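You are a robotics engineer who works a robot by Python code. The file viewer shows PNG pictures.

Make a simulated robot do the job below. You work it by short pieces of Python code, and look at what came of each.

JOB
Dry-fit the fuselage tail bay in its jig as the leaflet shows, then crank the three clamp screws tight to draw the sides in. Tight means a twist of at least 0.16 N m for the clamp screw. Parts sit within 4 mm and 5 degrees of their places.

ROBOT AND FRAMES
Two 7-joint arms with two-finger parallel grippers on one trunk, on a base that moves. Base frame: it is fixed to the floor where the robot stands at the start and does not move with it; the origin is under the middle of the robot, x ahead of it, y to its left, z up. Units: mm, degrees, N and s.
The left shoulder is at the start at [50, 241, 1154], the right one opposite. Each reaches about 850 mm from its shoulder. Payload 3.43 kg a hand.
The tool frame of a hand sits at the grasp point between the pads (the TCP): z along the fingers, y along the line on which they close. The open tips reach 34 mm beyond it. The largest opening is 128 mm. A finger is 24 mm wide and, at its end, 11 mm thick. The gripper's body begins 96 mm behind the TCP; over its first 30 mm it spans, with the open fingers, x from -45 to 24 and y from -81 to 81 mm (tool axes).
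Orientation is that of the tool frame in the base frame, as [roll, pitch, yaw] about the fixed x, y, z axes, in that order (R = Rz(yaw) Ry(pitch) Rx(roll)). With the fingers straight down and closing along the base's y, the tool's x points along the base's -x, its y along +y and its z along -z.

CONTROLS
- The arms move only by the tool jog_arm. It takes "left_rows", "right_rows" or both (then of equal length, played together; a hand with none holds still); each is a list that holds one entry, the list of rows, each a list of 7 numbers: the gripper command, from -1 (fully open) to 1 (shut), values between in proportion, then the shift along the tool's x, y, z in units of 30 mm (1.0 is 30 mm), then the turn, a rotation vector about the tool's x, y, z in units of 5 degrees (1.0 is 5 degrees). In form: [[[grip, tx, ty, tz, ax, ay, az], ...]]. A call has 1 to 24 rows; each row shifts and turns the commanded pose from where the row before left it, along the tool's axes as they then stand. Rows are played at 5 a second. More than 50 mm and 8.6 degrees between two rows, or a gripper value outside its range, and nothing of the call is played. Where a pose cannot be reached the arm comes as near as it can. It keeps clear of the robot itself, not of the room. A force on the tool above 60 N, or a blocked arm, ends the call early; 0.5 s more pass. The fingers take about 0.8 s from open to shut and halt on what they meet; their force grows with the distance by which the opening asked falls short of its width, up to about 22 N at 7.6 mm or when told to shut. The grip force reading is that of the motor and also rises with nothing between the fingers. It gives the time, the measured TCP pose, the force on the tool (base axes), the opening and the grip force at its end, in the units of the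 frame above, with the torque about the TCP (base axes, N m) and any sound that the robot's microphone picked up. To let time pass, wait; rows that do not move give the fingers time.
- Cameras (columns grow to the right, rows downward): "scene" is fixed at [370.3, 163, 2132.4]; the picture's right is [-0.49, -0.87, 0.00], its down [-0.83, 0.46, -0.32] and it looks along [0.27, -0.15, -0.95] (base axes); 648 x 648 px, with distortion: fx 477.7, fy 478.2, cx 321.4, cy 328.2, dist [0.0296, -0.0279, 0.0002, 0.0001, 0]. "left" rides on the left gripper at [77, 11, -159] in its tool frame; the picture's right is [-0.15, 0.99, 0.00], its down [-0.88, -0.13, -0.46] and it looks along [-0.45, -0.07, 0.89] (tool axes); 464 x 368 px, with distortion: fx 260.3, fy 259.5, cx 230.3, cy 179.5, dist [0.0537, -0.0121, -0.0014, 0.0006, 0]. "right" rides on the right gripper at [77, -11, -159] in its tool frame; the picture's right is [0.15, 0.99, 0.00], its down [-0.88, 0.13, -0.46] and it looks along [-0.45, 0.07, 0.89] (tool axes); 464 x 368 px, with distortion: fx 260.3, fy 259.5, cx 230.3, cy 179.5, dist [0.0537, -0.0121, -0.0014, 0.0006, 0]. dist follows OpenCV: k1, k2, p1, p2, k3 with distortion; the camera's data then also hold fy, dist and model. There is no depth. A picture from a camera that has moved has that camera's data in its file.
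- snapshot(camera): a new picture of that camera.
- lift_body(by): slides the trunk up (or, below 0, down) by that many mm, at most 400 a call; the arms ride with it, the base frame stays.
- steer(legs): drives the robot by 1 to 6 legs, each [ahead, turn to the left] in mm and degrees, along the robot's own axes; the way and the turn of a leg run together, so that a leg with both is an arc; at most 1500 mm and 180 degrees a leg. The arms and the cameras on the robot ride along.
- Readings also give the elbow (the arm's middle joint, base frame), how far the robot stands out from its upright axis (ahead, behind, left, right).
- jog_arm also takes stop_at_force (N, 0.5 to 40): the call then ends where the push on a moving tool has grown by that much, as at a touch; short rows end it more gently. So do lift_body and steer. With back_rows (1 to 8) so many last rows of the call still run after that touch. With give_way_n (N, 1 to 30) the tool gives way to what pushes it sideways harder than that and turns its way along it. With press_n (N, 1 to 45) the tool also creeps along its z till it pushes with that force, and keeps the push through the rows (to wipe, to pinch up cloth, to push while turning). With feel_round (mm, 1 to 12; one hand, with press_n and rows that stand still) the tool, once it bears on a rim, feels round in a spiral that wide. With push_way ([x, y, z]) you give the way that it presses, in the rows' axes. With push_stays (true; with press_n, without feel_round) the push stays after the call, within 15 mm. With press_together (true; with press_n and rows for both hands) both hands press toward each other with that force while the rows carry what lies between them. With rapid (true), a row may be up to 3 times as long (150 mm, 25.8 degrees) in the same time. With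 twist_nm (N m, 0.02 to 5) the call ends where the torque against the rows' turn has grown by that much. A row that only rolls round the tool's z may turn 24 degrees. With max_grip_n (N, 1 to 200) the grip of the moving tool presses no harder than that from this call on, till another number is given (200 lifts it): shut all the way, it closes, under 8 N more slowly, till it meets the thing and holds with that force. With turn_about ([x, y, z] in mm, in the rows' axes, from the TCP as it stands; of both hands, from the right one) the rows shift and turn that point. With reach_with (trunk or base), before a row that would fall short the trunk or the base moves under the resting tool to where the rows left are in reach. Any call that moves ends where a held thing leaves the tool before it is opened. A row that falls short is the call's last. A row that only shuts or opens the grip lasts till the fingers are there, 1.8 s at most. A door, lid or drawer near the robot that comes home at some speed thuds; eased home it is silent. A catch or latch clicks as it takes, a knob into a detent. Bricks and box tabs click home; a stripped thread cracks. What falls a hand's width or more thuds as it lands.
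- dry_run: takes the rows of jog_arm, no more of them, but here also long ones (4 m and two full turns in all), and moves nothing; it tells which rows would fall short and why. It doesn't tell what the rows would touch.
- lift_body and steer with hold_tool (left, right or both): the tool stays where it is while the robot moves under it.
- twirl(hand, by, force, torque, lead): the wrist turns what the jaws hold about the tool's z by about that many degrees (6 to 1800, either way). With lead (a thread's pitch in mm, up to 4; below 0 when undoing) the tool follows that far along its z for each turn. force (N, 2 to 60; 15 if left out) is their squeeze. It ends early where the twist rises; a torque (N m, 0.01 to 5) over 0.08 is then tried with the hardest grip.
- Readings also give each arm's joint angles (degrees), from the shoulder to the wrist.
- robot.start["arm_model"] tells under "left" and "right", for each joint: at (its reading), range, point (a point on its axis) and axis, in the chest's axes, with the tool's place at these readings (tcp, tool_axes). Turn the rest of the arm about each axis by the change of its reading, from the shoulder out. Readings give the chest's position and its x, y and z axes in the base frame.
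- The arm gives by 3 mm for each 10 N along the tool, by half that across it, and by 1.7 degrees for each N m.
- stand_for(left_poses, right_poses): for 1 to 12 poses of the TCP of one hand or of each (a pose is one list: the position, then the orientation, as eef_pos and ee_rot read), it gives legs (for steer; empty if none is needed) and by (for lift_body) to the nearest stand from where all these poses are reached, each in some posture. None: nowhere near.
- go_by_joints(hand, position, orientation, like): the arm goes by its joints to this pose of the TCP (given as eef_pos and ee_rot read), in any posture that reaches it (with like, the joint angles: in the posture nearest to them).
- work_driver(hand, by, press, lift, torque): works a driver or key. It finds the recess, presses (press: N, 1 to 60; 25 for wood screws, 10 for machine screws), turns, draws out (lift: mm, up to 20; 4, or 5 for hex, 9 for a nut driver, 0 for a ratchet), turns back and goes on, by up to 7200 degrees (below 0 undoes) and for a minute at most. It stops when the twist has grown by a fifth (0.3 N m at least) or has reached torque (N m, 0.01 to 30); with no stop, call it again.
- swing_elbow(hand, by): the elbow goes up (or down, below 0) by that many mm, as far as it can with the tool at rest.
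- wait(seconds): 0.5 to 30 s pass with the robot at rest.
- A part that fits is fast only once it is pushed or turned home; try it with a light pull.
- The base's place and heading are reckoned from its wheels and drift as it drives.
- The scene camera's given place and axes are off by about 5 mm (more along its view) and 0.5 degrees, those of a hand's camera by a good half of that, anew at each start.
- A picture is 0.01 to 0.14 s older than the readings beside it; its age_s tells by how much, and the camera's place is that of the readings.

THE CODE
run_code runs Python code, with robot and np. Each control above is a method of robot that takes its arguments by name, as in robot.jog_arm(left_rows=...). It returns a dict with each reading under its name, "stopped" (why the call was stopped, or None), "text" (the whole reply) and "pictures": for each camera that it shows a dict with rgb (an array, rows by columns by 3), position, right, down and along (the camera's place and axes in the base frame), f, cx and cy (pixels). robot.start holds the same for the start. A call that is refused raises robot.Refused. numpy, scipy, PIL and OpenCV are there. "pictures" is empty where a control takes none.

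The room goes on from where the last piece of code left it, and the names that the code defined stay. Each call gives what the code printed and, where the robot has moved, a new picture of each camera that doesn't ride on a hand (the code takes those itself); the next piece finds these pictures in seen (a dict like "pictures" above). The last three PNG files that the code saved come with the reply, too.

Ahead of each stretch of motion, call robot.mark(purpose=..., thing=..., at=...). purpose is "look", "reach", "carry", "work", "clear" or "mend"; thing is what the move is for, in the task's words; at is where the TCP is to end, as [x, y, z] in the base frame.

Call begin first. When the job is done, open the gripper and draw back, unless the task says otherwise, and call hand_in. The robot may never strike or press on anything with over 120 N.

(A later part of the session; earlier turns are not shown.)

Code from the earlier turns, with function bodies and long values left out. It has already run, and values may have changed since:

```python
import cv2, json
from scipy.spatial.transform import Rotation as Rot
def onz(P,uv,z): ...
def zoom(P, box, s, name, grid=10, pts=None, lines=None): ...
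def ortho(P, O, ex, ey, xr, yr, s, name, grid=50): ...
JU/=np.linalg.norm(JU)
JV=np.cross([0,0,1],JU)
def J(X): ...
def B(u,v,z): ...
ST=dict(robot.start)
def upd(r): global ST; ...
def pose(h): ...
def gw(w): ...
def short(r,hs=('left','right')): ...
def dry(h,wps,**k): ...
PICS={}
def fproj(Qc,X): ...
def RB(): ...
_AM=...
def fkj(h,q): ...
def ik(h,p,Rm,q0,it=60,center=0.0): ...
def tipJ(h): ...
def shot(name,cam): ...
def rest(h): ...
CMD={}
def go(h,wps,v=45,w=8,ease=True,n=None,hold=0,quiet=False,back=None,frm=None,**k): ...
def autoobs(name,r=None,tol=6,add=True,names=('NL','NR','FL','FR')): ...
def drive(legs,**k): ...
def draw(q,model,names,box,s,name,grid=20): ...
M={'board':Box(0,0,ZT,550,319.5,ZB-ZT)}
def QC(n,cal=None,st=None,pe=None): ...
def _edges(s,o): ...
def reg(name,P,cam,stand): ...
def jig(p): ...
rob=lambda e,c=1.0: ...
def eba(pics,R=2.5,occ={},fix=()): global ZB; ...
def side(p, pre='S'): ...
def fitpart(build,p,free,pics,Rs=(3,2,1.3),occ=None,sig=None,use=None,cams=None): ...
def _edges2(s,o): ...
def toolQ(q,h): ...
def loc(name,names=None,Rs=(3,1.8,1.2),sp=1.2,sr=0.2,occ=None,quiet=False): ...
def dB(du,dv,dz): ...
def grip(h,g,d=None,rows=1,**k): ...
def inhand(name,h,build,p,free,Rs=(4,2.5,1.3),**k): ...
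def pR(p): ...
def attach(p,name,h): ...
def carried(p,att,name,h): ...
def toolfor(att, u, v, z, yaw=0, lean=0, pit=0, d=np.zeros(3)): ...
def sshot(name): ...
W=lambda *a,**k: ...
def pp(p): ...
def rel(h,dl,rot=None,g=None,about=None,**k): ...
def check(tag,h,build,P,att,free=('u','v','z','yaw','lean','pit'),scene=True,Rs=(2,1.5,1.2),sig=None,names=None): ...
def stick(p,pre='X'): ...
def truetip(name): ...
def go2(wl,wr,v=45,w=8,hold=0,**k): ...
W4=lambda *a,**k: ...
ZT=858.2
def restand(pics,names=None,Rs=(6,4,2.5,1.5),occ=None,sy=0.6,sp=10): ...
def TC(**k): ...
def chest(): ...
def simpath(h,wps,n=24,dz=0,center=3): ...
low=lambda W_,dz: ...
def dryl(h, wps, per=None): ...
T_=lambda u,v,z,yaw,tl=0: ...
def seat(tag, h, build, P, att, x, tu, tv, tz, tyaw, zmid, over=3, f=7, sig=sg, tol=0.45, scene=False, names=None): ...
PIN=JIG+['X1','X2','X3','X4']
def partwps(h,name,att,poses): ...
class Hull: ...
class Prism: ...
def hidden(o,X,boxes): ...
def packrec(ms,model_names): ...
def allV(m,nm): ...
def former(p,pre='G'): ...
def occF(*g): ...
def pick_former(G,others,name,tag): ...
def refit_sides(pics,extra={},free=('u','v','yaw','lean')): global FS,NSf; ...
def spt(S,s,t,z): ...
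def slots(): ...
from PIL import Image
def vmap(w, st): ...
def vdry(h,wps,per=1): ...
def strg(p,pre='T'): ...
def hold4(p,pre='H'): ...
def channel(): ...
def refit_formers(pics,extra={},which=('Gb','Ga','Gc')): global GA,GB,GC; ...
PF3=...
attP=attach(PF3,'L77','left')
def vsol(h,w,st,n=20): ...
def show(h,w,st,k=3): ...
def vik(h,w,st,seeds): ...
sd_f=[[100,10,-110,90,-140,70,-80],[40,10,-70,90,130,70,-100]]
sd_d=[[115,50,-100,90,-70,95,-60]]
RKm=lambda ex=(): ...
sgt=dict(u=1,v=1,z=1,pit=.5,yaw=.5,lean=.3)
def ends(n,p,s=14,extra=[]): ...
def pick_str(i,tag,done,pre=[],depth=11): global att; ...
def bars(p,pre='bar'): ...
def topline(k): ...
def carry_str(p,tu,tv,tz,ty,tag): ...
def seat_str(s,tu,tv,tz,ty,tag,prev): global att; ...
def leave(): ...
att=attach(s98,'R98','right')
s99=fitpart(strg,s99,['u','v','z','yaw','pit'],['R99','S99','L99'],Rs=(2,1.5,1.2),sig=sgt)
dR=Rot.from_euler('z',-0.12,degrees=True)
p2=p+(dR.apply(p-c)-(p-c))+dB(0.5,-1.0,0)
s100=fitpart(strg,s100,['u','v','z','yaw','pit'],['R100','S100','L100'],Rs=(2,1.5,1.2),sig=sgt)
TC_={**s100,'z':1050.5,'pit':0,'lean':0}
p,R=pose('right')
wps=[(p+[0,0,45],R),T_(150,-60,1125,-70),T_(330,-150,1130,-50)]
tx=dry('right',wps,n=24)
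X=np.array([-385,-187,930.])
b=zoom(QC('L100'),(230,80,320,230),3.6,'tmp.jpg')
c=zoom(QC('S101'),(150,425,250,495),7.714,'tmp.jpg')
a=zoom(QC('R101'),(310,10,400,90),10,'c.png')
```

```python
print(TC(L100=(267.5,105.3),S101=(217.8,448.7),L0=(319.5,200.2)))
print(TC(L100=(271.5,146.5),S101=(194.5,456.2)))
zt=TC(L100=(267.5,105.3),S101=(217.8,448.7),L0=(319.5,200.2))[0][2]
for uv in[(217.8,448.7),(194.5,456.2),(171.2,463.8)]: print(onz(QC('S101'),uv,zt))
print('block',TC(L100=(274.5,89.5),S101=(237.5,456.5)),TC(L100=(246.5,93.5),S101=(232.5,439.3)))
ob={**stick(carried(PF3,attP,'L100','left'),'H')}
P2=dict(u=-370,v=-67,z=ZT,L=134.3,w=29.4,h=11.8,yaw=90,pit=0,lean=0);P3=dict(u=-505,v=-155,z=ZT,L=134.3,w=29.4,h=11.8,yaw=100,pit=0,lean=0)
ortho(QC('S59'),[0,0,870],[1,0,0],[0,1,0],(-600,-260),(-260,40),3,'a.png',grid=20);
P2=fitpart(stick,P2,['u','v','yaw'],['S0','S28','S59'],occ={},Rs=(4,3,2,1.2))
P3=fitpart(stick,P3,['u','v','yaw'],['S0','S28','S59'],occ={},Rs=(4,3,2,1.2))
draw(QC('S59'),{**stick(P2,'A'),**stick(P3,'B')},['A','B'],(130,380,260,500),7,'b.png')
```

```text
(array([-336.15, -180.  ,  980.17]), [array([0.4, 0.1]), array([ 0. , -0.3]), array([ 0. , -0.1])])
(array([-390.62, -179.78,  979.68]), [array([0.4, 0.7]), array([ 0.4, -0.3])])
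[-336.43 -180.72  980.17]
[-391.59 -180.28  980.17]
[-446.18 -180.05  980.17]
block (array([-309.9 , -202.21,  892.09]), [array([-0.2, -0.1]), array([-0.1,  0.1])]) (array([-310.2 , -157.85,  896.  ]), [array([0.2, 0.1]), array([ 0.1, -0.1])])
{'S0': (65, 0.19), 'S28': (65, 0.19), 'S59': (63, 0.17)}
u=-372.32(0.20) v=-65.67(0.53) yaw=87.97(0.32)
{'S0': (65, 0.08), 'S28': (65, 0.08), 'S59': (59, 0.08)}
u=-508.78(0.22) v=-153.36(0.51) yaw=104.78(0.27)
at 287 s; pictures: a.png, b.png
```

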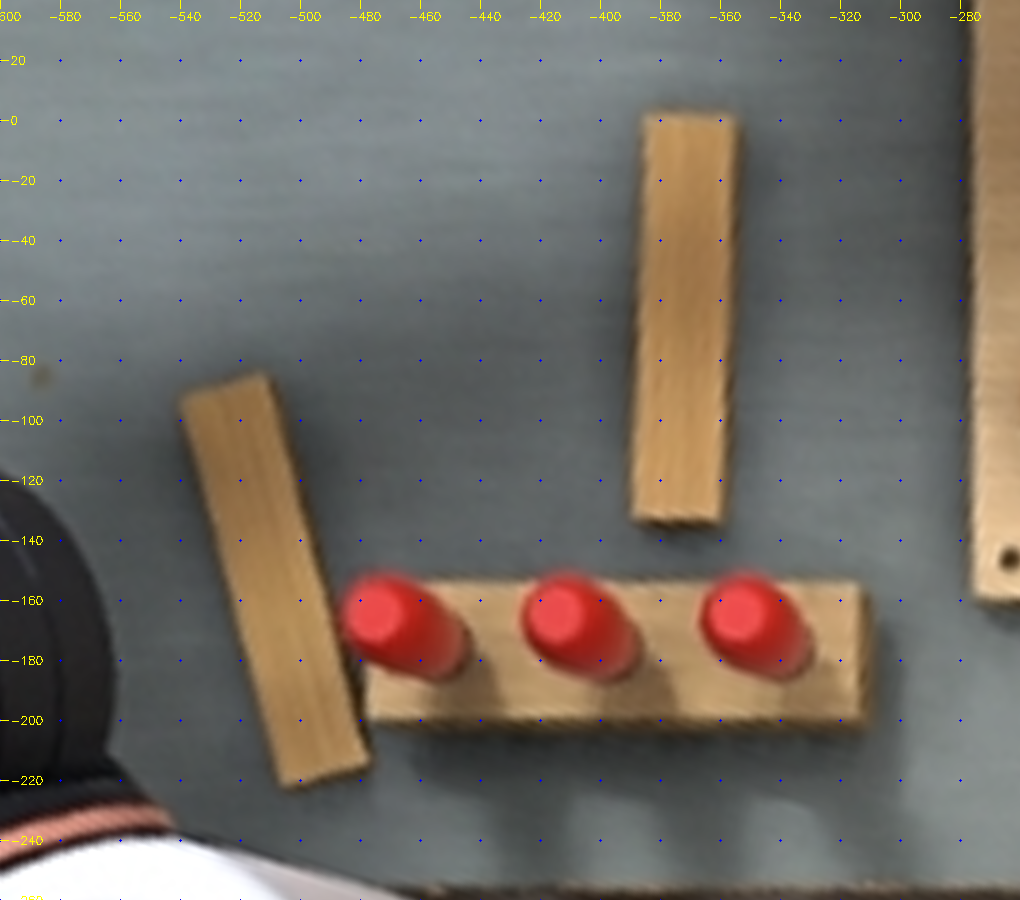

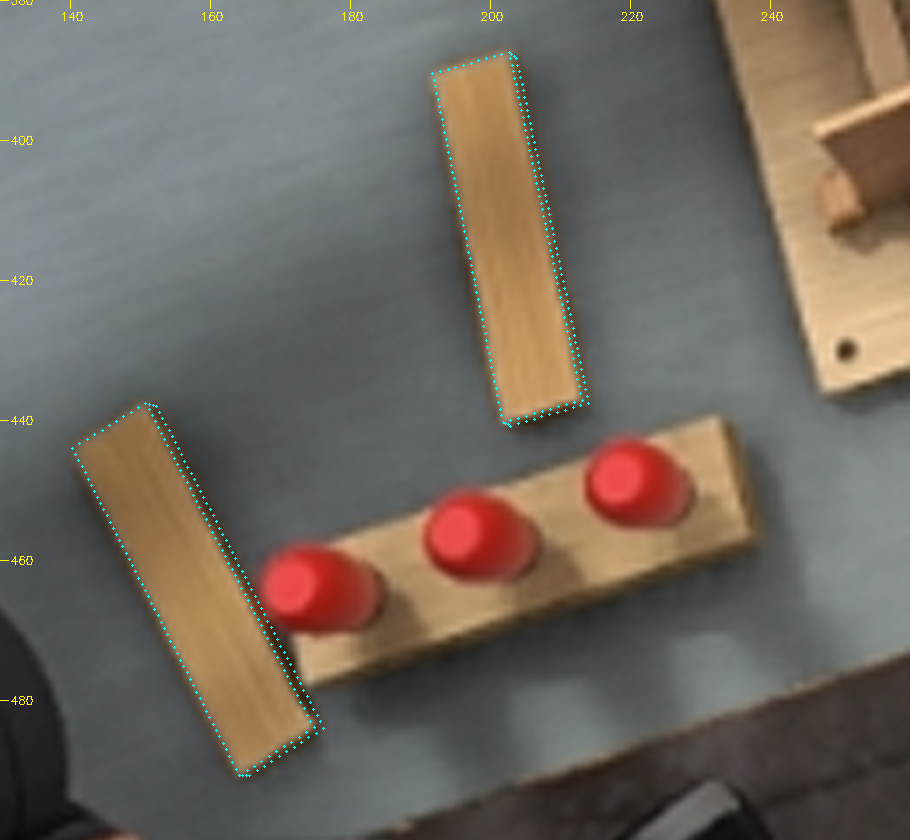

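```python
def vik(h,w,st,seeds,use7=True):
    c,CA=chest();p,R=vmap(w,st);rg=_AM[h][5];best=(-99,None,None)
    for q0 in seeds:
        q,e,pts=ik(h,CA@(p-c),CA@R.as_matrix(),q0,it=40,center=12)
        m=np.minimum(q-rg[:,0],rg[:,1]-q);m[6]=m[6]+8 if use7 else 99;m[3]=min(m[3],q[3]-20)
        wr=pts[5];cl=np.hypot(max(wr[0]-165,0),max(abs(wr[1])-190,0))
        sc=min(m.min(),(cl-70)/3) if e<1 else -e
        if sc>best[0]: best=(sc,q,wr)
    return best
g2=spt(P2,50,0,0);g3=spt(P3,50,0,0)
tP=[('p3',T_(170,-70,995,5,60),sd_f),('p1',T_(-170,-97,995,5,90),sd_f),('pk2',T_(g2[0],g2[1],861,-2,0),sd_d),('pk3',T_(g3[0],g3[1],861,14.8,0),sd_d),
    ('p3up',T_(170,-70,1105,5,60),sd_f),('p1up',T_(-170,-97,1105,5,90),sd_f),('p2',T_(0,-82,995,5,90),sd_f),('p2up',T_(0,-82,1105,5,90),sd_f)]
def search(tasks,sts,use7=True,k=8):
    res=[]
    for st in sts:
        sc=[]
        for n,w,sd in tasks:
            sc.append(vik('left',w,st,sd,use7)[0])
            if sc[-1]<0: break
        res.append((round(min(sc),1),st,np.round(sc)))
    for r in sorted(res,key=lambda r:-r[0])[:k]: print(r)
search(tP,[(u_,v_,h_,dz) for h_ in(45,60,75) for u_ in(-130,-60,10) for v_ in(-660,-720,-780) for dz in(0,-100)])
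def hole(i,dd,z=951): 
    c=[(-165.9,-138.5),(4.8,-123.2),(175.5,-108.2)][i];return (c[0]+dd*0.0872,c[1]-dd*0.9962,z)
tS=[('s1',T_(*hole(0,95),5,90),sd_f),('s3',T_(*hole(2,40),5,90),sd_f),('s3o',T_(*hole(2,95),5,90),sd_f),('s2',T_(*hole(1,95),5,90),sd_f),('sc3',T_(-446,-180,935,20,0),sd_d),('sc3up',T_(-446,-180,1000,20,0),sd_d)]
search(tS,[(u_,v_,h_,dz) for h_ in(45,60,75) for u_ in(-130,-60,10) for v_ in(-760,-820,-880) for dz in(0,-100)],use7=False)
```

```text
(np.float64(10.8), (-130, -720, 60, 0), array([12., 21., 22., 29., 14., 11., 31., 28.]))
(np.float64(8.4), (-130, -780, 45, 0), array([30., 22., 10., 17., 27.,  8., 32., 29.]))
(np.float64(5.3), (-130, -720, 60, -100), array([14., 12., 23., 23., 13.,  5., 28., 23.]))
(np.float64(5.2), (-60, -660, 75, 0), array([ 5.,  9., 19., 24.,  7.,  6., 28., 25.]))
(np.float64(3.6), (-60, -720, 60, 0), array([26., 15., 12., 15., 25.,  4., 33., 28.]))
(np.float64(3.2), (-130, -660, 60, 0), array([11.,  3., 33., 35., 13.,  3., 28., 24.]))
(np.float64(2.7), (-130, -780, 45, -100), array([27.,  9., 13., 19., 24.,  3., 29., 25.]))
(np.float64(0.1), (10, -660, 75, 0), array([17.,  6.,  8., 10., 19.,  0., 22., 21.]))
(np.float64(15.9), (-60, -880, 45, 0), array([21., 33., 30., 30., 28., 16.]))
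(np.float64(11.1), (10, -820, 75, -100), array([11., 13., 13., 31., 19., 12.]))
(np.float64(10.8), (10, -820, 60, 0), array([11., 27., 24., 22., 29., 17.]))
(np.float64(10.7), (-130, -880, 45, 0), array([19., 11., 19., 30., 28., 16.]))
(np.float64(10.2), (10, -820, 75, 0), array([13., 10., 11., 31., 24., 23.]))
(np.float64(10.1), (-60, -880, 60, -100), array([14., 18., 17., 32., 17., 10.]))
(np.float64(9.0), (-130, -880, 45, -100), array([10., 25., 22., 29.,  9., 14.]))
(np.float64(7.7), (-60, -880, 60, 0), array([23.,  8., 14., 35., 28., 21.]))
at 287 s; pictures: none, as the robot has not moved
```

```python
tP2=[('p3',T_(170,-67,995,5,90),sd_f),('p3up',T_(170,-67,1105,5,90),sd_f),('p1',T_(-170,-100,995,5,60),sd_f),('p1up',T_(-170,-100,1105,5,60),sd_f),('pk2',T_(g2[0],g2[1],861,-2,0),sd_d),('pk3',T_(g3[0],g3[1],861,14.8,0),sd_d)]
S_=[(u_,v_,h_,dz) for h_ in(52,60,68) for u_ in(-130,-95,-60) for v_ in(-690,-720,-750) for dz in(0,-60)]
search(tP2,S_,k=5);print()
search(tP,S_,k=5)
```

```text
(np.float64(11.3), (-95, -750, 60, -60), array([14., 16., 12., 14., 11., 20.]))
(np.float64(10.1), (-60, -720, 68, -60), array([11., 10., 10., 12., 10., 18.]))
(np.float64(8.9), (-130, -750, 52, -60), array([17., 18.,  9., 11., 18., 25.]))
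(np.float64(8.5), (-130, -750, 52, 0), array([15., 18., 10.,  8., 17., 24.]))
(np.float64(7.2), (-95, -750, 60, 0), array([12., 14.,  7., 12.,  9., 18.]))

(np.float64(11.4), (-130, -750, 60, 0), array([11., 28., 14., 25., 14., 15., 33., 30.]))
(np.float64(11.4), (-130, -750, 60, -60), array([13., 20., 16., 26., 13., 11., 32., 27.]))
(np.float64(10.8), (-130, -720, 60, 0), array([12., 21., 22., 29., 14., 11., 31., 28.]))
(np.float64(9.4), (-95, -750, 60, 0), array([20., 25.,  9., 18., 22., 12., 34., 31.]))
(np.float64(9.0), (-95, -720, 68, -60), array([ 9., 18., 15., 24.,  9.,  9., 29., 25.]))
at 287 s; pictures: none, as the robot has not moved
```

```python
for st in [(-115,-735,60,0),(-100,-745,60,0)]:
    a=[T_(-180,-200,1130,35,10),T_(0,-160,1120,15,40),T_(170,-70,1105,5,60),T_(170,-70,995,5,60),T_(170,-110,1030,5,60),T_(-100,-170,1100,0,40),T_(-340,-80,1060,-2,5),T_(g2[0],g2[1],950,-2,0),T_(g2[0],g2[1],861,-2,0),
       T_(g2[0],g2[1],1020,-2,0),T_(-250,-130,1110,0,35),T_(-80,-140,1115,5,75),T_(0,-82,1105,5,90),T_(0,-82,995,5,90),T_(4,-140,1010,5,85),T_(-250,-140,1070,10,35),T_(g3[0],g3[1],1020,14.8,0),T_(g3[0],g3[1],861,14.8,0),T_(g3[0],g3[1],1020,14.8,0),T_(-330,-130,1110,10,45),T_(-170,-97,1105,5,90),T_(-170,-97,995,5,90)]
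    print(st,vdry('left',[vmap(w,st) for w in a]))
```

```text
(-115, -735, 60, 0) left hand would fall short: row 2, 3, 4, 5, 6, 9, 12, 13, 14, 15, 16, 22 (row 2: joint 1, 2 at its end (1 is at the shoulder); short by 52.0 mm and 9.0 degrees; another posture of the arm reaches the last pose; with reach_with the robot looks for a place from which the rows are in reach)
(-100, -745, 60, 0) left hand would fall short: row 2, 3, 4, 5, 6, 9, 10, 13, 14, 15, 16, 22 (row 2: joint 1, 2 at its end (1 is at the shoulder); short by 36.0 mm and 7.0 degrees; another posture of the arm reaches the last pose; with reach_with the robot looks for a place from which the rows are in reach)
at 287 s; pictures: scene
```

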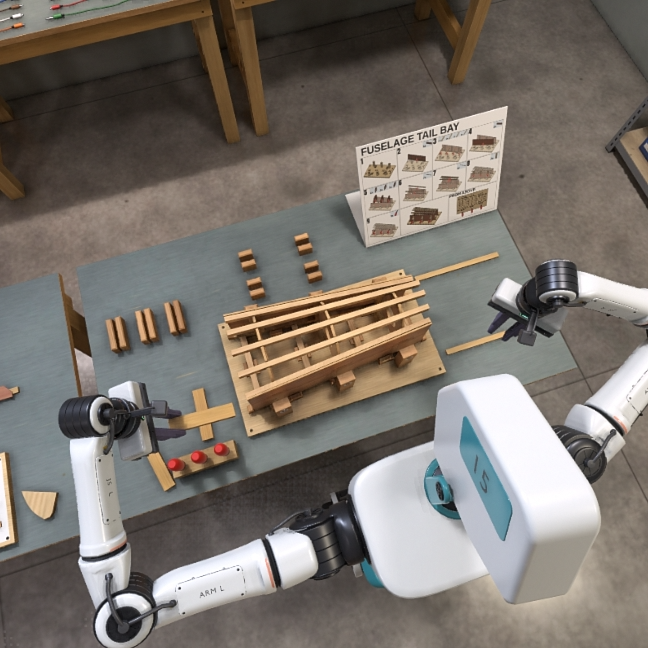

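```python
st=(-115,-735,60,0)
tail=[T_(170,-70,1105,5,60),T_(170,-70,995,5,60),T_(170,-110,1030,5,60),T_(-100,-170,1100,0,40),T_(-340,-80,1060,-2,5),T_(g2[0],g2[1],950,-2,0),T_(g2[0],g2[1],861,-2,0),
       T_(g2[0],g2[1],1020,-2,0),T_(-250,-130,1110,0,35),T_(-80,-140,1115,5,75),T_(0,-82,1105,5,90),T_(0,-82,995,5,90),T_(4,-140,1010,5,85),T_(-250,-140,1070,10,35),T_(g3[0],g3[1],1020,14.8,0),T_(g3[0],g3[1],861,14.8,0),T_(g3[0],g3[1],1020,14.8,0),T_(-330,-130,1110,10,45),T_(-170,-97,1105,5,90),T_(-170,-97,995,5,90)]
for head in ([T_(-290,-230,1090,50,10),T_(-230,-230,1070,35,35),T_(-100,-210,1080,15,55),T_(50,-160,1100,5,60)],
             [T_(-300,-200,1110,55,15),T_(-250,-180,1110,45,45),T_(-100,-180,1115,20,60),T_(50,-150,1115,5,60)],
             [T_(-250,-270,1060,45,0),T_(-150,-270,1040,25,20),T_(-30,-230,1060,10,45),T_(80,-170,1100,5,60)]):
    print(vdry('left',[vmap(w,st) for w in head+tail]))
```

```text
left hand would fall short: row 3, 4, 5, 6, 7, 8, 11, 14, 15, 16, 17, 18, 24 (row 3: joint 1, 2, 6 at its end (1 is at the shoulder); short by 12.0 mm and 2.0 degrees; another posture of the arm reaches the last pose; with reach_with the robot looks for a place from which the rows are in reach)
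left hand would fall short: row 3, 4, 5, 6, 7, 8, 11, 14, 15, 16, 17, 18, 24 (row 3: joint 2, 6 at its end (1 is at the shoulder); short by 32.0 mm and 6.0 degrees; another posture of the arm reaches the last pose; with reach_with the robot looks for a place from which the rows are in reach)
left hand would fall short: row 3, 4, 5, 6, 7, 8, 11, 14, 15, 16, 17, 18, 24 (row 3: joint 1, 2 at its end (1 is at the shoulder); short by 44.0 mm and 10.0 degrees; another posture of the arm reaches the last pose; with reach_with the robot looks for a place from which the rows are in reach)
at 287 s; pictures: scene
```

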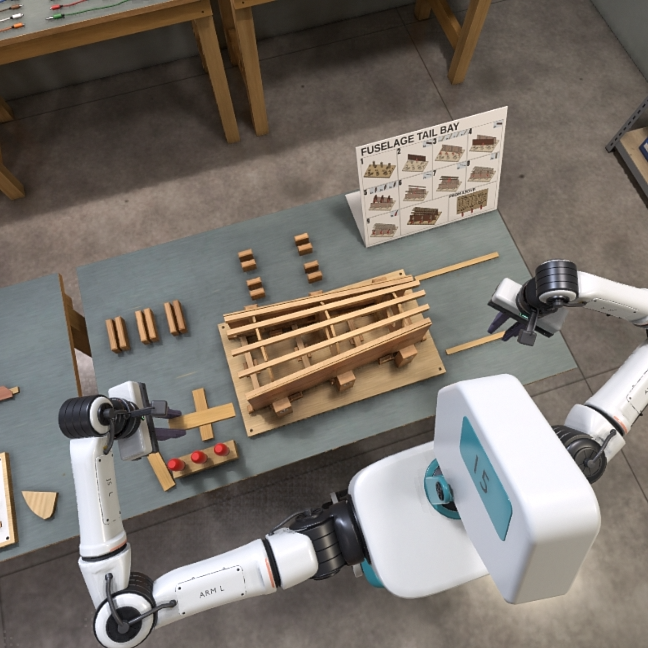

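```python
def jpath(q0,q1,st,att_,n=10):
    c,CA=chest();ub,vb,hb=RB();dR=Rot.from_euler('z',st[2]-hb,degrees=True).as_matrix();Mj=np.array([JU,JV,[0,0,1]])
    f=lambda X:np.array([st[0],st[1],st[3]])+dR@(J(c+CA.T@X)-[ub,vb,0])
    for a in np.linspace(0,1,n+1):
        q=np.array(q0)+(np.array(q1)-q0)*a;P,Ro,pts,_=fkj('left',q);tR=dR@Mj@CA.T@Ro;tp=f(P)
        far=tp+tR@att_[0]+tR@att_[1]@[-67,0,0]
        print('%.1f'%a,'tip',(tp+34*tR[:,2]).round(),'padend',far.round(),'cam',(tp+tR@[77,11,-159]).round(),'elbow',f(pts[3]).round(),'wrist',f(pts[5]).round())
q0=np.array(ST['left_joint angles'])
for w in [T_(150,-130,1125,5,60),T_(-60,-230,1130,15,50)]:
    sc,q1,_=vik('left',w,st,sd_f);print(sc,q1.round());jpath(q0,q1,st,attP)
```

```text
19.729819863695695 [ 111.   -3. -113.   74. -119.   93.  -70.]
0.0 tip [-331. -214. 1126.] padend [-236. -268. 1089.] cam [-314. -237. 1333.] elbow [-556. -413. 1293.] wrist [-390. -181. 1388.]
0.1 tip [-325. -199. 1072.] padend [-224. -249. 1047.] cam [-325. -210. 1280.] elbow [-557. -402. 1236.] wrist [-409. -156. 1326.]
0.2 tip [-291. -189. 1020.] padend [-189. -241. 1003.] cam [-303. -188. 1228.] elbow [-539. -380. 1187.] wrist [-388. -132. 1265.]
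0.3 tip [-234. -184.  978.] padend [-136. -243.  964.] cam [-250. -177. 1185.] elbow [-503. -352. 1150.] wrist [-332. -114. 1219.]
0.4 tip [-165. -185.  950.] padend [ -74. -254.  934.] cam [-176. -179. 1158.] elbow [-453. -320. 1131.] wrist [-251. -107. 1194.]
0.5 tip [ -95. -189.  937.] padend [ -15. -269.  911.] cam [ -95. -197. 1145.] elbow [-395. -292. 1131.] wrist [-156. -118. 1191.]
0.6 tip [ -30. -191.  939.] padend [  33. -277.  895.] cam [ -17. -228. 1143.] elbow [-332. -272. 1150.] wrist [ -62. -149. 1204.]
0.7 tip [  24. -186.  954.] padend [  70. -269.  887.] cam [  48. -267. 1144.] elbow [-269. -264. 1186.] wrist [  21. -197. 1223.]
0.8 tip [  71. -171.  986.] padend [  98. -237.  895.] cam [  98. -303. 1144.] elbow [-212. -273. 1232.] wrist [  88. -255. 1242.]
0.9 tip [ 112. -149. 1042.] padend [ 123. -184.  932.] cam [ 133. -328. 1146.] elbow [-162. -297. 1282.] wrist [ 137. -314. 1254.]
1.0 tip [ 150. -130. 1125.] padend [ 149. -123. 1009.] cam [ 157. -336. 1155.] elbow [-121. -338. 1330.] wrist [ 170. -363. 1260.]
19.245194269025745 [ 136.   19. -119.  122.  -92.   96.  -45.]
0.0 tip [-331. -214. 1126.] padend [-236. -268. 1089.] cam [-314. -237. 1333.] elbow [-556. -413. 1293.] wrist [-390. -181. 1388.]
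0.1 tip [-313. -219. 1090.] padend [-215. -272. 1062.] cam [-311. -232. 1297.] elbow [-559. -407. 1248.] wrist [-392. -176. 1344.]
0.2 tip [-273. -225. 1061.] padend [-175. -283. 1040.] cam [-282. -232. 1269.] elbow [-547. -388. 1210.] wrist [-364. -171. 1310.]
0.3 tip [-219. -235. 1044.] padend [-126. -301. 1027.] cam [-234. -240. 1252.] elbow [-521. -360. 1184.] wrist [-311. -172. 1290.]
0.4 tip [-161. -249. 1040.] padend [ -76. -326. 1019.] cam [-177. -260. 1247.] elbow [-484. -328. 1176.] wrist [-244. -185. 1288.]
0.5 tip [-109. -267. 1043.] padend [ -36. -352. 1012.] cam [-119. -293. 1249.] elbow [-441. -299. 1188.] wrist [-175. -214. 1299.]
0.6 tip [ -69. -283. 1049.] padend [ -10. -371. 1002.] cam [ -70. -336. 1251.] elbow [-396. -277. 1218.] wrist [-112. -258. 1315.]
0.7 tip [ -44. -291. 1057.] padend [  -1. -375.  990.] cam [ -35. -380. 1245.] elbow [-353. -268. 1264.] wrist [ -62. -312. 1326.]
0.8 tip [ -35. -286. 1069.] padend [  -6. -355.  980.] cam [ -16. -415. 1230.] elbow [-315. -276. 1319.] wrist [ -28. -365. 1327.]
0.9 tip [ -41. -264. 1090.] padend [ -25. -309.  984.] cam [ -11. -431. 1211.] elbow [-285. -302. 1379.] wrist [ -10. -407. 1317.]
1.0 tip [ -60. -230. 1130.] padend [ -57. -243. 1015.] cam [ -20. -423. 1195.] elbow [-263. -345. 1435.] wrist [  -7. -430. 1303.]
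at 287 s; pictures: none, as the robot has not moved
```

```python
print(J([0,0,0]))
ims=[ortho(QC(n),[0,0,0],[1,0,0],[0,1,0],(-900,700),(-1500,-200),0.45,None,grid=200) for n in('S59','S101')]
Image.fromarray(np.hstack(ims)).save('a.png')
```

```text
[  91.63 -677.69    0.  ]
at 287 s; pictures: a.png
```

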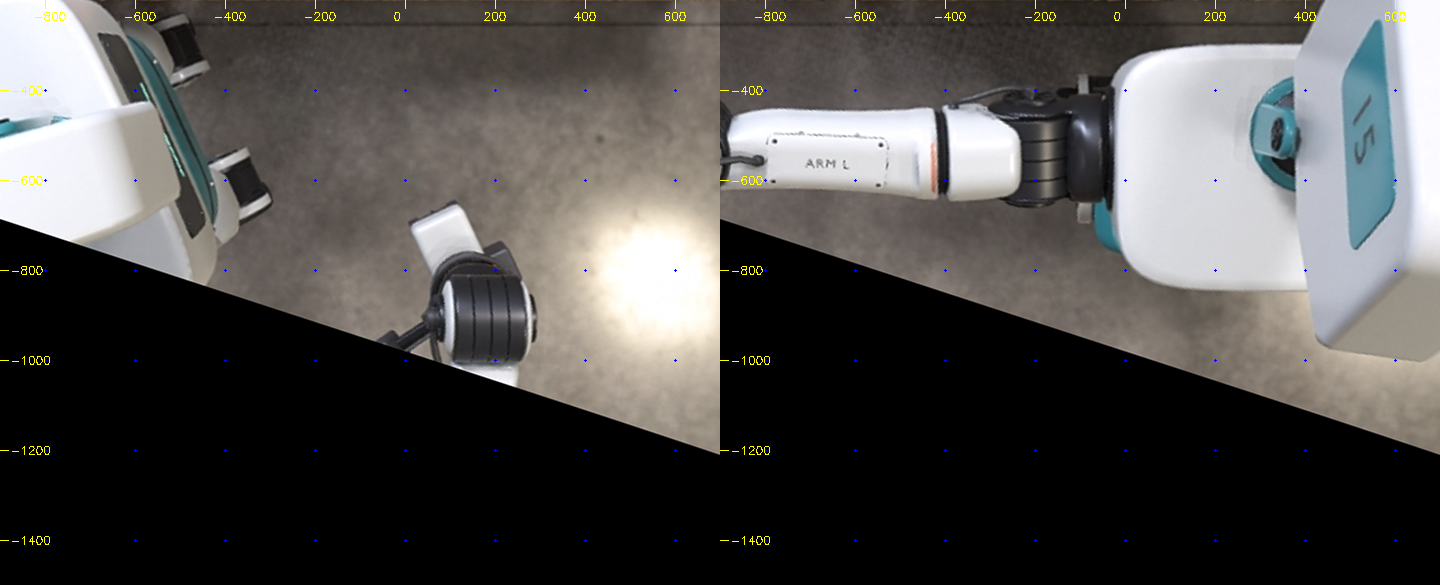

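```python
robot.mark(purpose='carry',thing='first pad',at=list(T_(170,-70,995,5,60)[0]))
r=drive([[-25,-42],[-296,12.3]])
shot('L102','left');shot('R102','right');sshot('S102')
autoobs('L102',tol=25);autoobs('R102',tol=25)
draw(QC('L102'),M,list(M),(0,0,464,368),2.5,'a.png');draw(QC('R102'),M,list(M),(0,0,464,368),2.5,'b.png')
```

```text
t=291.6 stopped=None
 left J=[-329.84 -196.34 1160.6 ] rot=[-180.0, -14.7, -129.8] F=[0.1, 0.0, 0.7] T=[0.0, -0.03, -0.04] w=29.0 gf=21.7 q=[10.5, 101.1, 8.9, 97.5, -61.2, 104.5, -76.0]
 right J=[ 277.85 -579.5  1164.3 ] rot=[-179.9, 0.2, 89.8] F=[0.9, -0.8, -0.2] T=[-0.02, -0.03, 0.03] w=21.8 gf=0.1 q=[111.5, 63.4, -77.5, 124.1, -63.0, 110.0, -63.6]
base [-113.9 -726.2   59.6] [-11.3, 207.1, 1228.1]
L102 [('NL', 0.94, array([0.66, 4.55])), ('FL', 0.94, array([-1.19,  4.99]))]
R102 []
at 292 s; pictures: scene, a.png, b.png
```

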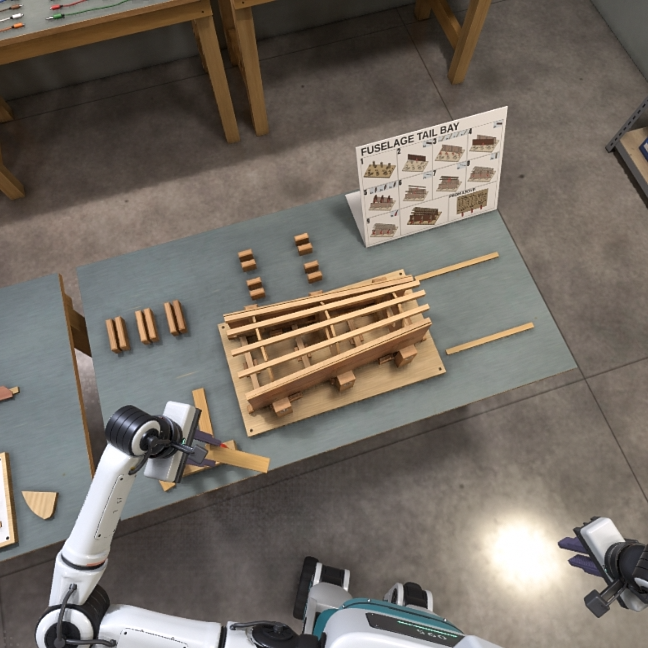

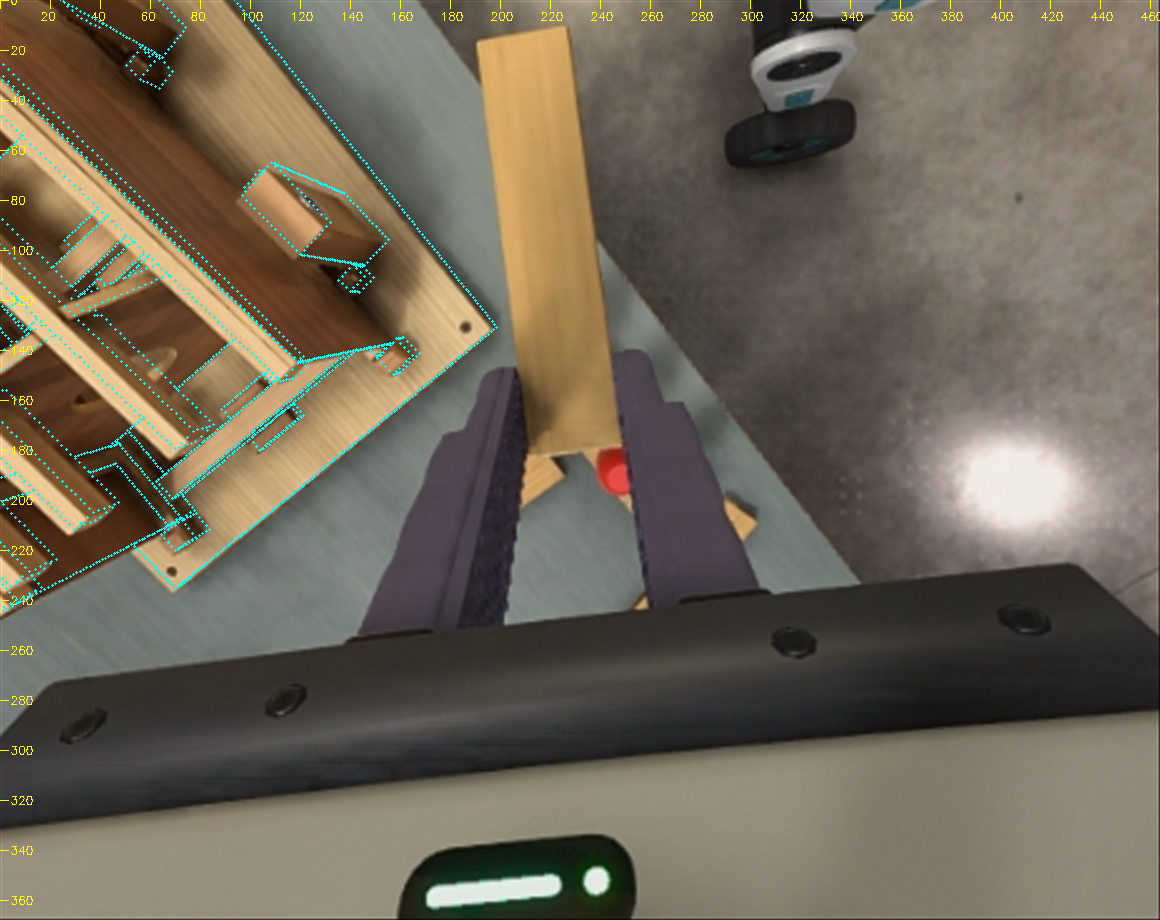

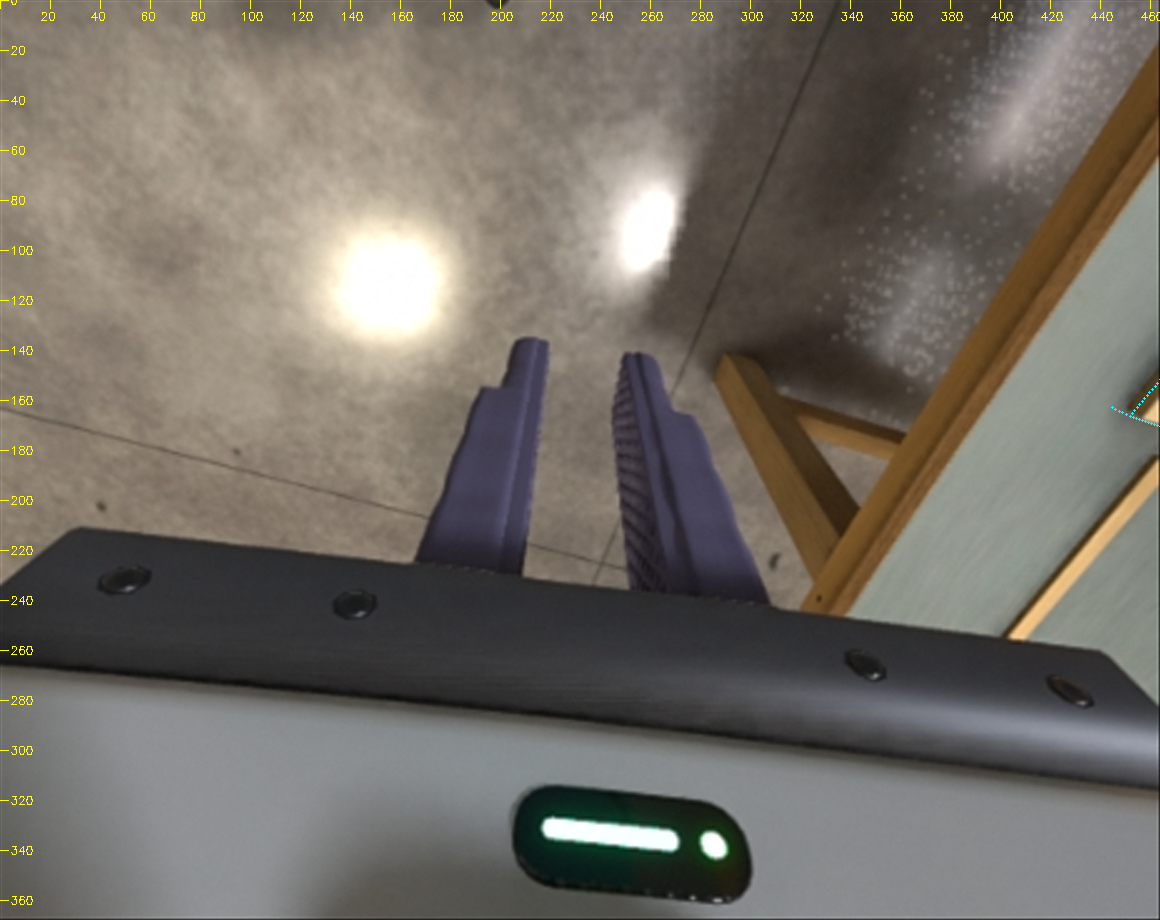

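```python
restand(['L102']);autoobs('L102');restand(['L102'],Rs=(2.5,1.5,1.2))
def selfmotion(w,q0,steps=40,dz=-12):
    c,CA=chest();rg=_AM['left'][5];p=CA@(w[0]-c);Rm=CA@w[1].as_matrix()
    q,e,pts=ik('left',p,Rm,q0,it=60)
    for k in range(steps):
        P,Ro,pts,Jm=fkj('left',q);nv=np.linalg.svd(Jm)[2][-1]
        if k==0:
            if fkj('left',q+nv)[2][3][2]>pts[3][2]: nv=-nv
        elif nv@nv0<0: nv=-nv
        nv0=nv
        if k%3==0: print(q.round(),J(c+CA.T@pts[3]).round())
        q,e,_=ik('left',p,Rm,q+nv*8,it=10)
        if e>1 or np.minimum(q-rg[:,0],rg[:,1]-q).min()<0.5: print('limit',q.round());break
w1=T_(-235,-215,1120,42,35)
wps=[T_(-290,-215,1126,52,8),w1]
print(dry('left',wps,n=12));simpath('left',wps,n=9)
selfmotion(w1,[-20,110,10,120,-60,80,-90])
```

```text
restand [-3.27 -5.27 -0.3 ] base [-117.2 -731.5   59.3]
L102 [('NL', 0.94, array([0.39, 0.04])), ('FL', 0.94, array([0.08, 0.47]))]
restand [-0.26 -0.03 -0.02] base [-117.4 -731.5   59.3]
every row is in reach
2 [  2. 116.  12. 110. -62.  94. -72.] 0.0 elbow [-526. -408. 1367.]
5 [ -8. 130.  21. 121. -69.  86. -61.] 0.0 elbow [-469. -402. 1429.]
8 [-20. 141.  33. 127. -77.  88. -48.] 0.0 elbow [-406. -380. 1454.]
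[-16. 147.  26. 127. -74.  80. -50.] [-389. -404. 1478.]
[-25. 136.  39. 127. -80.  93. -47.] [-416. -362. 1432.]
[-36. 128.  53. 127. -85. 105. -46.] [-429. -331. 1386.]
[-50. 124.  69. 127. -89. 114. -45.] [-431. -308. 1343.]
limit [-52. 124.  71. 127. -89. 115. -45.]
at 292 s; pictures: scene
```

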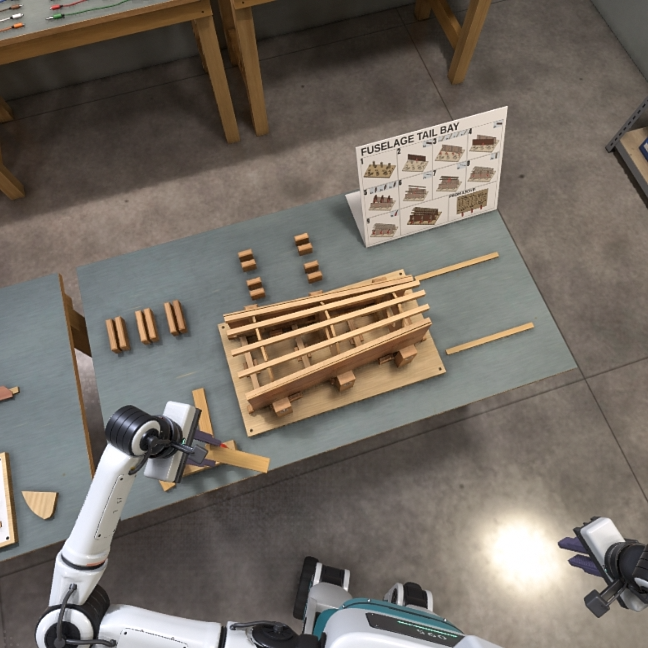

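```python
st=RB()+(0,)
q0=np.array(ST['left_joint angles'])
def iknear(w,q):
    c,CA=chest();q,e,pts=ik('left',CA@(w[0]-c),CA@w[1].as_matrix(),q,it=80,center=4);return q,e
for w in [T_(-250,-215,1130,45,0),T_(-180,-200,1140,35,15),T_(-100,-190,1150,25,30),T_(0,-170,1150,15,45)]:
    for seed in([135,55,-105,105,-65,105,-70],[80,45,-60,105,-90,105,-70]):
        q1,e=iknear(w,seed);print(q1.round(),round(e,1));jpath(q0,q1,st,attP,n=4)
```

```text
[ 135.   73. -110.  108.  -70.  108.  -68.] 0.0
0.0 tip [-324. -205. 1127.] padend [-230. -261. 1090.] cam [-307. -228. 1333.] elbow [-552. -400. 1293.] wrist [-383. -171. 1389.]
0.2 tip [-317. -216. 1101.] padend [-219. -272. 1073.] cam [-314. -231. 1309.] elbow [-559. -400. 1252.] wrist [-394. -173. 1356.]
0.5 tip [-278. -223. 1090.] padend [-186. -288. 1063.] cam [-279. -238. 1297.] elbow [-543. -375. 1231.] wrist [-353. -172. 1344.]
0.8 tip [-246. -224. 1101.] padend [-166. -297. 1060.] cam [-232. -255. 1306.] elbow [-518. -348. 1249.] wrist [-293. -185. 1364.]
1.0 tip [-250. -215. 1130.] padend [-182. -283. 1066.] cam [-203. -277. 1323.] elbow [-503. -343. 1300.] wrist [-250. -215. 1400.]
[ 128.   73. -101.  108.  -72.  110.  -67.] 0.0
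0.0 tip [-324. -205. 1127.] padend [-230. -261. 1090.] cam [-307. -228. 1333.] elbow [-552. -400. 1293.] wrist [-383. -171. 1389.]
0.2 tip [-319. -216. 1103.] padend [-222. -272. 1073.] cam [-314. -231. 1310.] elbow [-559. -401. 1253.] wrist [-393. -173. 1359.]
0.5 tip [-284. -222. 1092.] padend [-193. -286. 1063.] cam [-283. -238. 1299.] elbow [-544. -377. 1231.] wrist [-356. -173. 1347.]
0.8 tip [-253. -223. 1101.] padend [-172. -295. 1060.] cam [-236. -254. 1306.] elbow [-520. -348. 1244.] wrist [-298. -186. 1365.]
1.0 tip [-250. -215. 1130.] padend [-182. -283. 1066.] cam [-203. -277. 1323.] elbow [-501. -338. 1290.] wrist [-250. -215. 1400.]
[ 136.   55. -115.  110.  -75.  102.  -66.] 0.0
0.0 tip [-324. -205. 1127.] padend [-230. -261. 1090.] cam [-307. -228. 1333.] elbow [-552. -400. 1293.] wrist [-383. -171. 1389.]
0.2 tip [-289. -214. 1085.] padend [-193. -274. 1061.] cam [-297. -226. 1292.] elbow [-551. -386. 1233.] wrist [-376. -164. 1335.]
0.5 tip [-214. -224. 1073.] padend [-130. -299. 1048.] cam [-224. -240. 1281.] elbow [-511. -340. 1217.] wrist [-292. -166. 1326.]
0.8 tip [-165. -226. 1092.] padend [-101. -308. 1042.] cam [-149. -277. 1293.] elbow [-462. -303. 1267.] wrist [-194. -203. 1360.]
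1.0 tip [-180. -200. 1140.] padend [-136. -263. 1053.] cam [-118. -308. 1306.] elbow [-432. -318. 1363.] wrist [-140. -257. 1401.]
[ 134.   55. -111.  110.  -76.  103.  -65.] 0.0
0.0 tip [-324. -205. 1127.] padend [-230. -261. 1090.] cam [-307. -228. 1333.] elbow [-552. -400. 1293.] wrist [-383. -171. 1389.]
0.2 tip [-292. -214. 1085.] padend [-196. -274. 1061.] cam [-298. -226. 1293.] elbow [-551. -387. 1233.] wrist [-377. -165. 1337.]
0.5 tip [-220. -223. 1074.] padend [-135. -297. 1047.] cam [-228. -239. 1281.] elbow [-513. -341. 1216.] wrist [-295. -166. 1327.]
0.8 tip [-170. -224. 1092.] padend [-105. -306. 1042.] cam [-152. -276. 1293.] elbow [-463. -304. 1263.] wrist [-198. -202. 1360.]
1.0 tip [-180. -200. 1140.] padend [-136. -263. 1053.] cam [-118. -308. 1306.] elbow [-432. -314. 1356.] wrist [-140. -257. 1401.]
[ 136.   36. -116.  109.  -81.   97.  -62.] 0.0
0.0 tip [-324. -205. 1127.] padend [-230. -261. 1090.] cam [-307. -228. 1333.] elbow [-552. -400. 1293.] wrist [-383. -171. 1389.]
0.2 tip [-264. -211. 1070.] padend [-168. -273. 1051.] cam [-280. -219. 1277.] elbow [-541. -373. 1214.] wrist [-360. -155. 1316.]
0.5 tip [-153. -227. 1060.] padend [ -75. -310. 1037.] cam [-171. -244. 1267.] elbow [-473. -310. 1202.] wrist [-233. -165. 1311.]
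0.8 tip [ -85. -235. 1084.] padend [ -35. -321. 1024.] cam [ -73. -308. 1279.] elbow [-394. -273. 1281.] wrist [-105. -235. 1354.]
1.0 tip [-100. -190. 1150.] padend [ -78. -237. 1047.] cam [ -41. -343. 1279.] elbow [-343. -314. 1409.] wrist [ -43. -312. 1384.]
[ 134.   37. -114.  109.  -82.   99.  -62.] 0.0
0.0 tip [-324. -205. 1127.] padend [-230. -261. 1090.] cam [-307. -228. 1333.] elbow [-552. -400. 1293.] wrist [-383. -171. 1389.]
0.2 tip [-267. -211. 1070.] padend [-171. -273. 1050.] cam [-281. -219. 1277.] elbow [-541. -373. 1214.] wrist [-361. -156. 1317.]
0.5 tip [-159. -226. 1060.] padend [ -80. -307. 1035.] cam [-174. -243. 1266.] elbow [-475. -311. 1201.] wrist [-236. -165. 1311.]
0.8 tip [ -89. -233. 1084.] padend [ -39. -318. 1024.] cam [ -76. -306. 1278.] elbow [-396. -273. 1277.] wrist [-108. -233. 1354.]
1.0 tip [-100. -190. 1150.] padend [ -78. -237. 1047.] cam [ -41. -343. 1279.] elbow [-343. -310. 1403.] wrist [ -43. -312. 1384.]
[ 131.   17. -117.  101.  -93.   94.  -61.] 0.0
0.0 tip [-324. -205. 1127.] padend [-230. -261. 1090.] cam [-307. -228. 1333.] elbow [-552. -400. 1293.] wrist [-383. -171. 1389.]
0.2 tip [-247. -203. 1048.] padend [-150. -265. 1033.] cam [-267. -206. 1255.] elbow [-529. -361. 1194.] wrist [-348. -142. 1290.]
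0.5 tip [-103. -222. 1032.] padend [ -28. -308. 1009.] cam [-121. -238. 1239.] elbow [-432. -287. 1182.] wrist [-180. -157. 1282.]
0.8 tip [  -9. -233. 1059.] padend [  30. -316.  989.] cam [   1. -326. 1245.] elbow [-318. -257. 1276.] wrist [ -22. -257. 1327.]
1.0 tip [   0. -170. 1150.] padend [   6. -193. 1037.] cam [  39. -357. 1232.] elbow [-240. -323. 1417.] wrist [  49. -354. 1341.]
[ 129.   18. -115.  101.  -95.   96.  -61.] 0.0
0.0 tip [-324. -205. 1127.] padend [-230. -261. 1090.] cam [-307. -228. 1333.] elbow [-552. -400. 1293.] wrist [-383. -171. 1389.]
0.2 tip [-251. -203. 1047.] padend [-155. -264. 1031.] cam [-269. -206. 1255.] elbow [-530. -362. 1195.] wrist [-349. -142. 1291.]
0.5 tip [-110. -219. 1030.] padend [ -35. -304. 1005.] cam [-126. -236. 1237.] elbow [-434. -289. 1180.] wrist [-185. -156. 1282.]
0.8 tip [ -15. -228. 1058.] padend [  25. -311.  988.] cam [  -3. -321. 1244.] elbow [-321. -256. 1271.] wrist [ -26. -254. 1327.]
1.0 tip [   0. -170. 1150.] padend [   6. -193. 1037.] cam [  39. -357. 1232.] elbow [-241. -317. 1409.] wrist [  49. -354. 1341.]
at 292 s; pictures: none, as the robot has not moved
```

```python
w=T_(-235,-220,1135,42,4)
q1,e=iknear(w,[135,65,-108,108,-70,106,-68]);print(q1.round());jpath(q0,q1,st,attP,n=4)
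try:
    r=upd(robot.go_by_joints(hand='left',position=[float(x) for x in w[0]],orientation=[float(x) for x in w[1].as_euler('xyz',degrees=True)],like=[float(x) for x in q1]));CMD.pop('left',None)
    print(short(r,('left',)))
    head=[T_(-100,-195,1140,25,30),T_(50,-150,1125,10,52)]
    print(vdry('left',head+tail))
except robot.Refused as ex: print('refused',ex)
```

```text
[ 137.   69. -111.  111.  -71.  107.  -67.]
0.0 tip [-324. -205. 1127.] padend [-230. -261. 1090.] cam [-307. -228. 1333.] elbow [-552. -400. 1293.] wrist [-383. -171. 1389.]
0.2 tip [-309. -218. 1098.] padend [-213. -275. 1071.] cam [-309. -232. 1306.] elbow [-558. -398. 1248.] wrist [-388. -173. 1353.]
0.5 tip [-262. -227. 1088.] padend [-173. -295. 1061.] cam [-265. -243. 1296.] elbow [-537. -367. 1228.] wrist [-337. -175. 1343.]
0.8 tip [-227. -230. 1102.] padend [-152. -306. 1058.] cam [-212. -267. 1306.] elbow [-508. -337. 1254.] wrist [-268. -195. 1367.]
1.0 tip [-235. -220. 1135.] padend [-173. -288. 1065.] cam [-183. -294. 1322.] elbow [-491. -338. 1316.] wrist [-222. -234. 1404.]
refused it found no way there; nothing moved
at 292 s; pictures: scene
```

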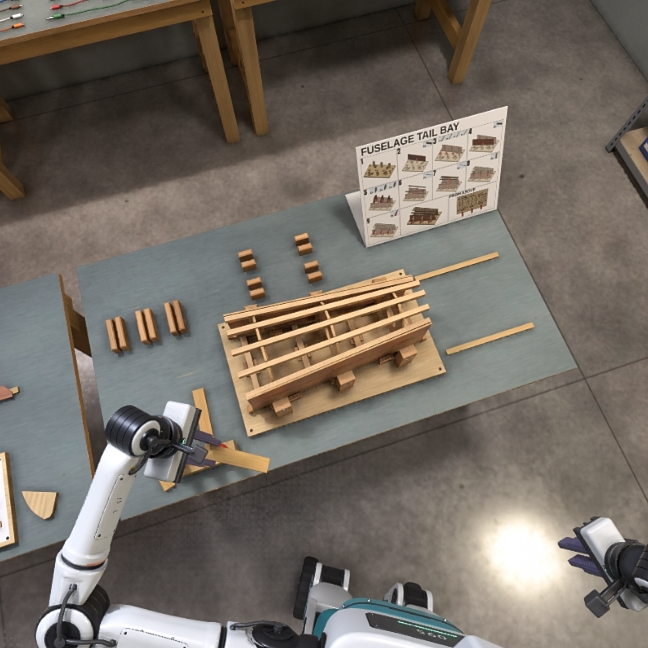

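```python
done_=False
for w in [T_(-240,-220,1100,42,4),T_(-270,-210,1105,50,-5),T_(-200,-215,1100,35,12),T_(-300,-200,1100,55,-10)]:
    q1,e=iknear(w,[120,65,-100,105,-72,102,-68]);print(q1.round(),e)
    try:
        r=upd(robot.go_by_joints(hand='left',position=[float(x) for x in w[0]],orientation=[float(x) for x in w[1].as_euler('xyz',degrees=True)],like=[float(x) for x in q1]));CMD.pop('left',None)
        print(short(r,('left',)));done_=True;break
    except robot.Refused as ex: print('refused',ex)
if done_:
    head=[T_(-100,-195,1140,25,30),T_(50,-150,1125,10,52)]
    print(vdry('left',head+tail))
```

```text
[ 128.   73. -107.  114.  -75.  105.  -66.] 3.4555778142840497e-13
t=295.8 stopped=None
 left J=[-237.87 -222.42 1134.2 ] rot=[179.8, 4.0, -147.4] F=[0.3, -0.4, -0.2] T=[0.02, -0.05, 0.01] w=29.0 gf=22.0 q=[124.4, 73.0, -101.8, 114.2, -75.7, 106.9, -65.5]
left hand would fall short: row 21, 22 (row 21: joint 4 at its end (1 is at the shoulder); short by 130.0 mm and 37.0 degrees; another posture of the arm reaches the last pose; with reach_with the robot looks for a place from which the rows are in reach)
at 296 s; pictures: scene
```

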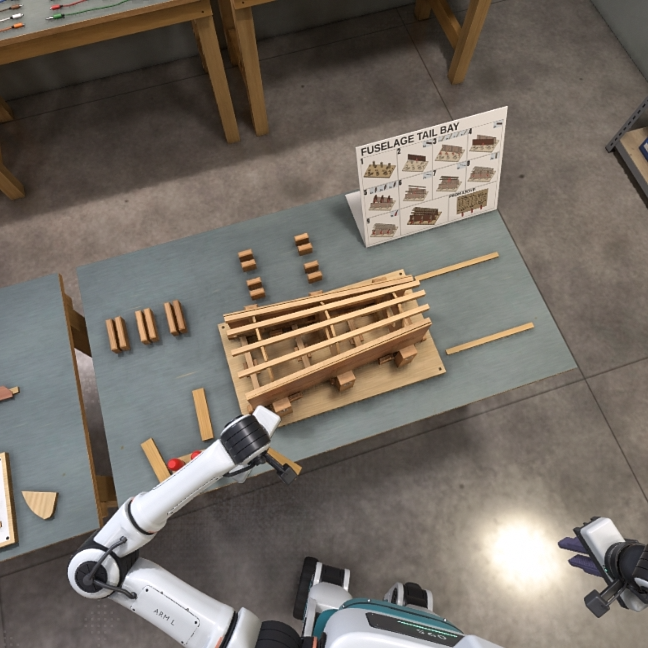

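```python
A=[T_(-185,-150,1120,20,35),T_(-170,-103,1105,5,60),T_(-170,-100,995,5,60),T_(-167,-140,1025,5,60),T_(-290,-130,1075,0,30),T_(g2[0],g2[1]-10,1030,-2,0),T_(g2[0],g2[1],861,-2,0),T_(g2[0],g2[1],1030,-2,0),
   T_(-260,-130,1110,0,30),T_(-50,-140,1120,5,65),T_(170,-70,1105,5,90),T_(170,-67,995,5,90),T_(174,-130,1010,5,85),T_(-100,-170,1070,8,50),T_(-380,-130,1060,12,12),T_(g3[0],g3[1],1020,14.8,0),T_(g3[0],g3[1],861,14.8,0),T_(g3[0],g3[1],1030,14.8,0),T_(-330,-130,1110,10,25),T_(-130,-130,1120,6,60),T_(0,-85,1105,5,90),T_(0,-82,995,5,90),T_(4,-140,1010,5,90)]
print(vdry('left',A))
print(vdry('left',A[:4],per=6))
Bq=[T_(-100,-195,1140,25,30),T_(50,-150,1125,10,52),T_(170,-70,1105,5,60),T_(-100,-170,1100,0,40),T_(g3[0],g3[1],1020,14.8,0),T_(-330,-130,1110,10,25),T_(-170,-120,1110,5,60),T_(-170,-97,1105,5,90)]
print(vdry('left',Bq,per=3))
```

```text
every row is in reach
every row is in reach
left hand would fall short: row 24 (row 24: joint 3, 5 at its end (1 is at the shoulder); short by 6.0 mm and 5.0 degrees; another posture of the arm reaches the last pose; with reach_with the robot looks for a place from which the rows are in reach)
at 296 s; pictures: scene
```

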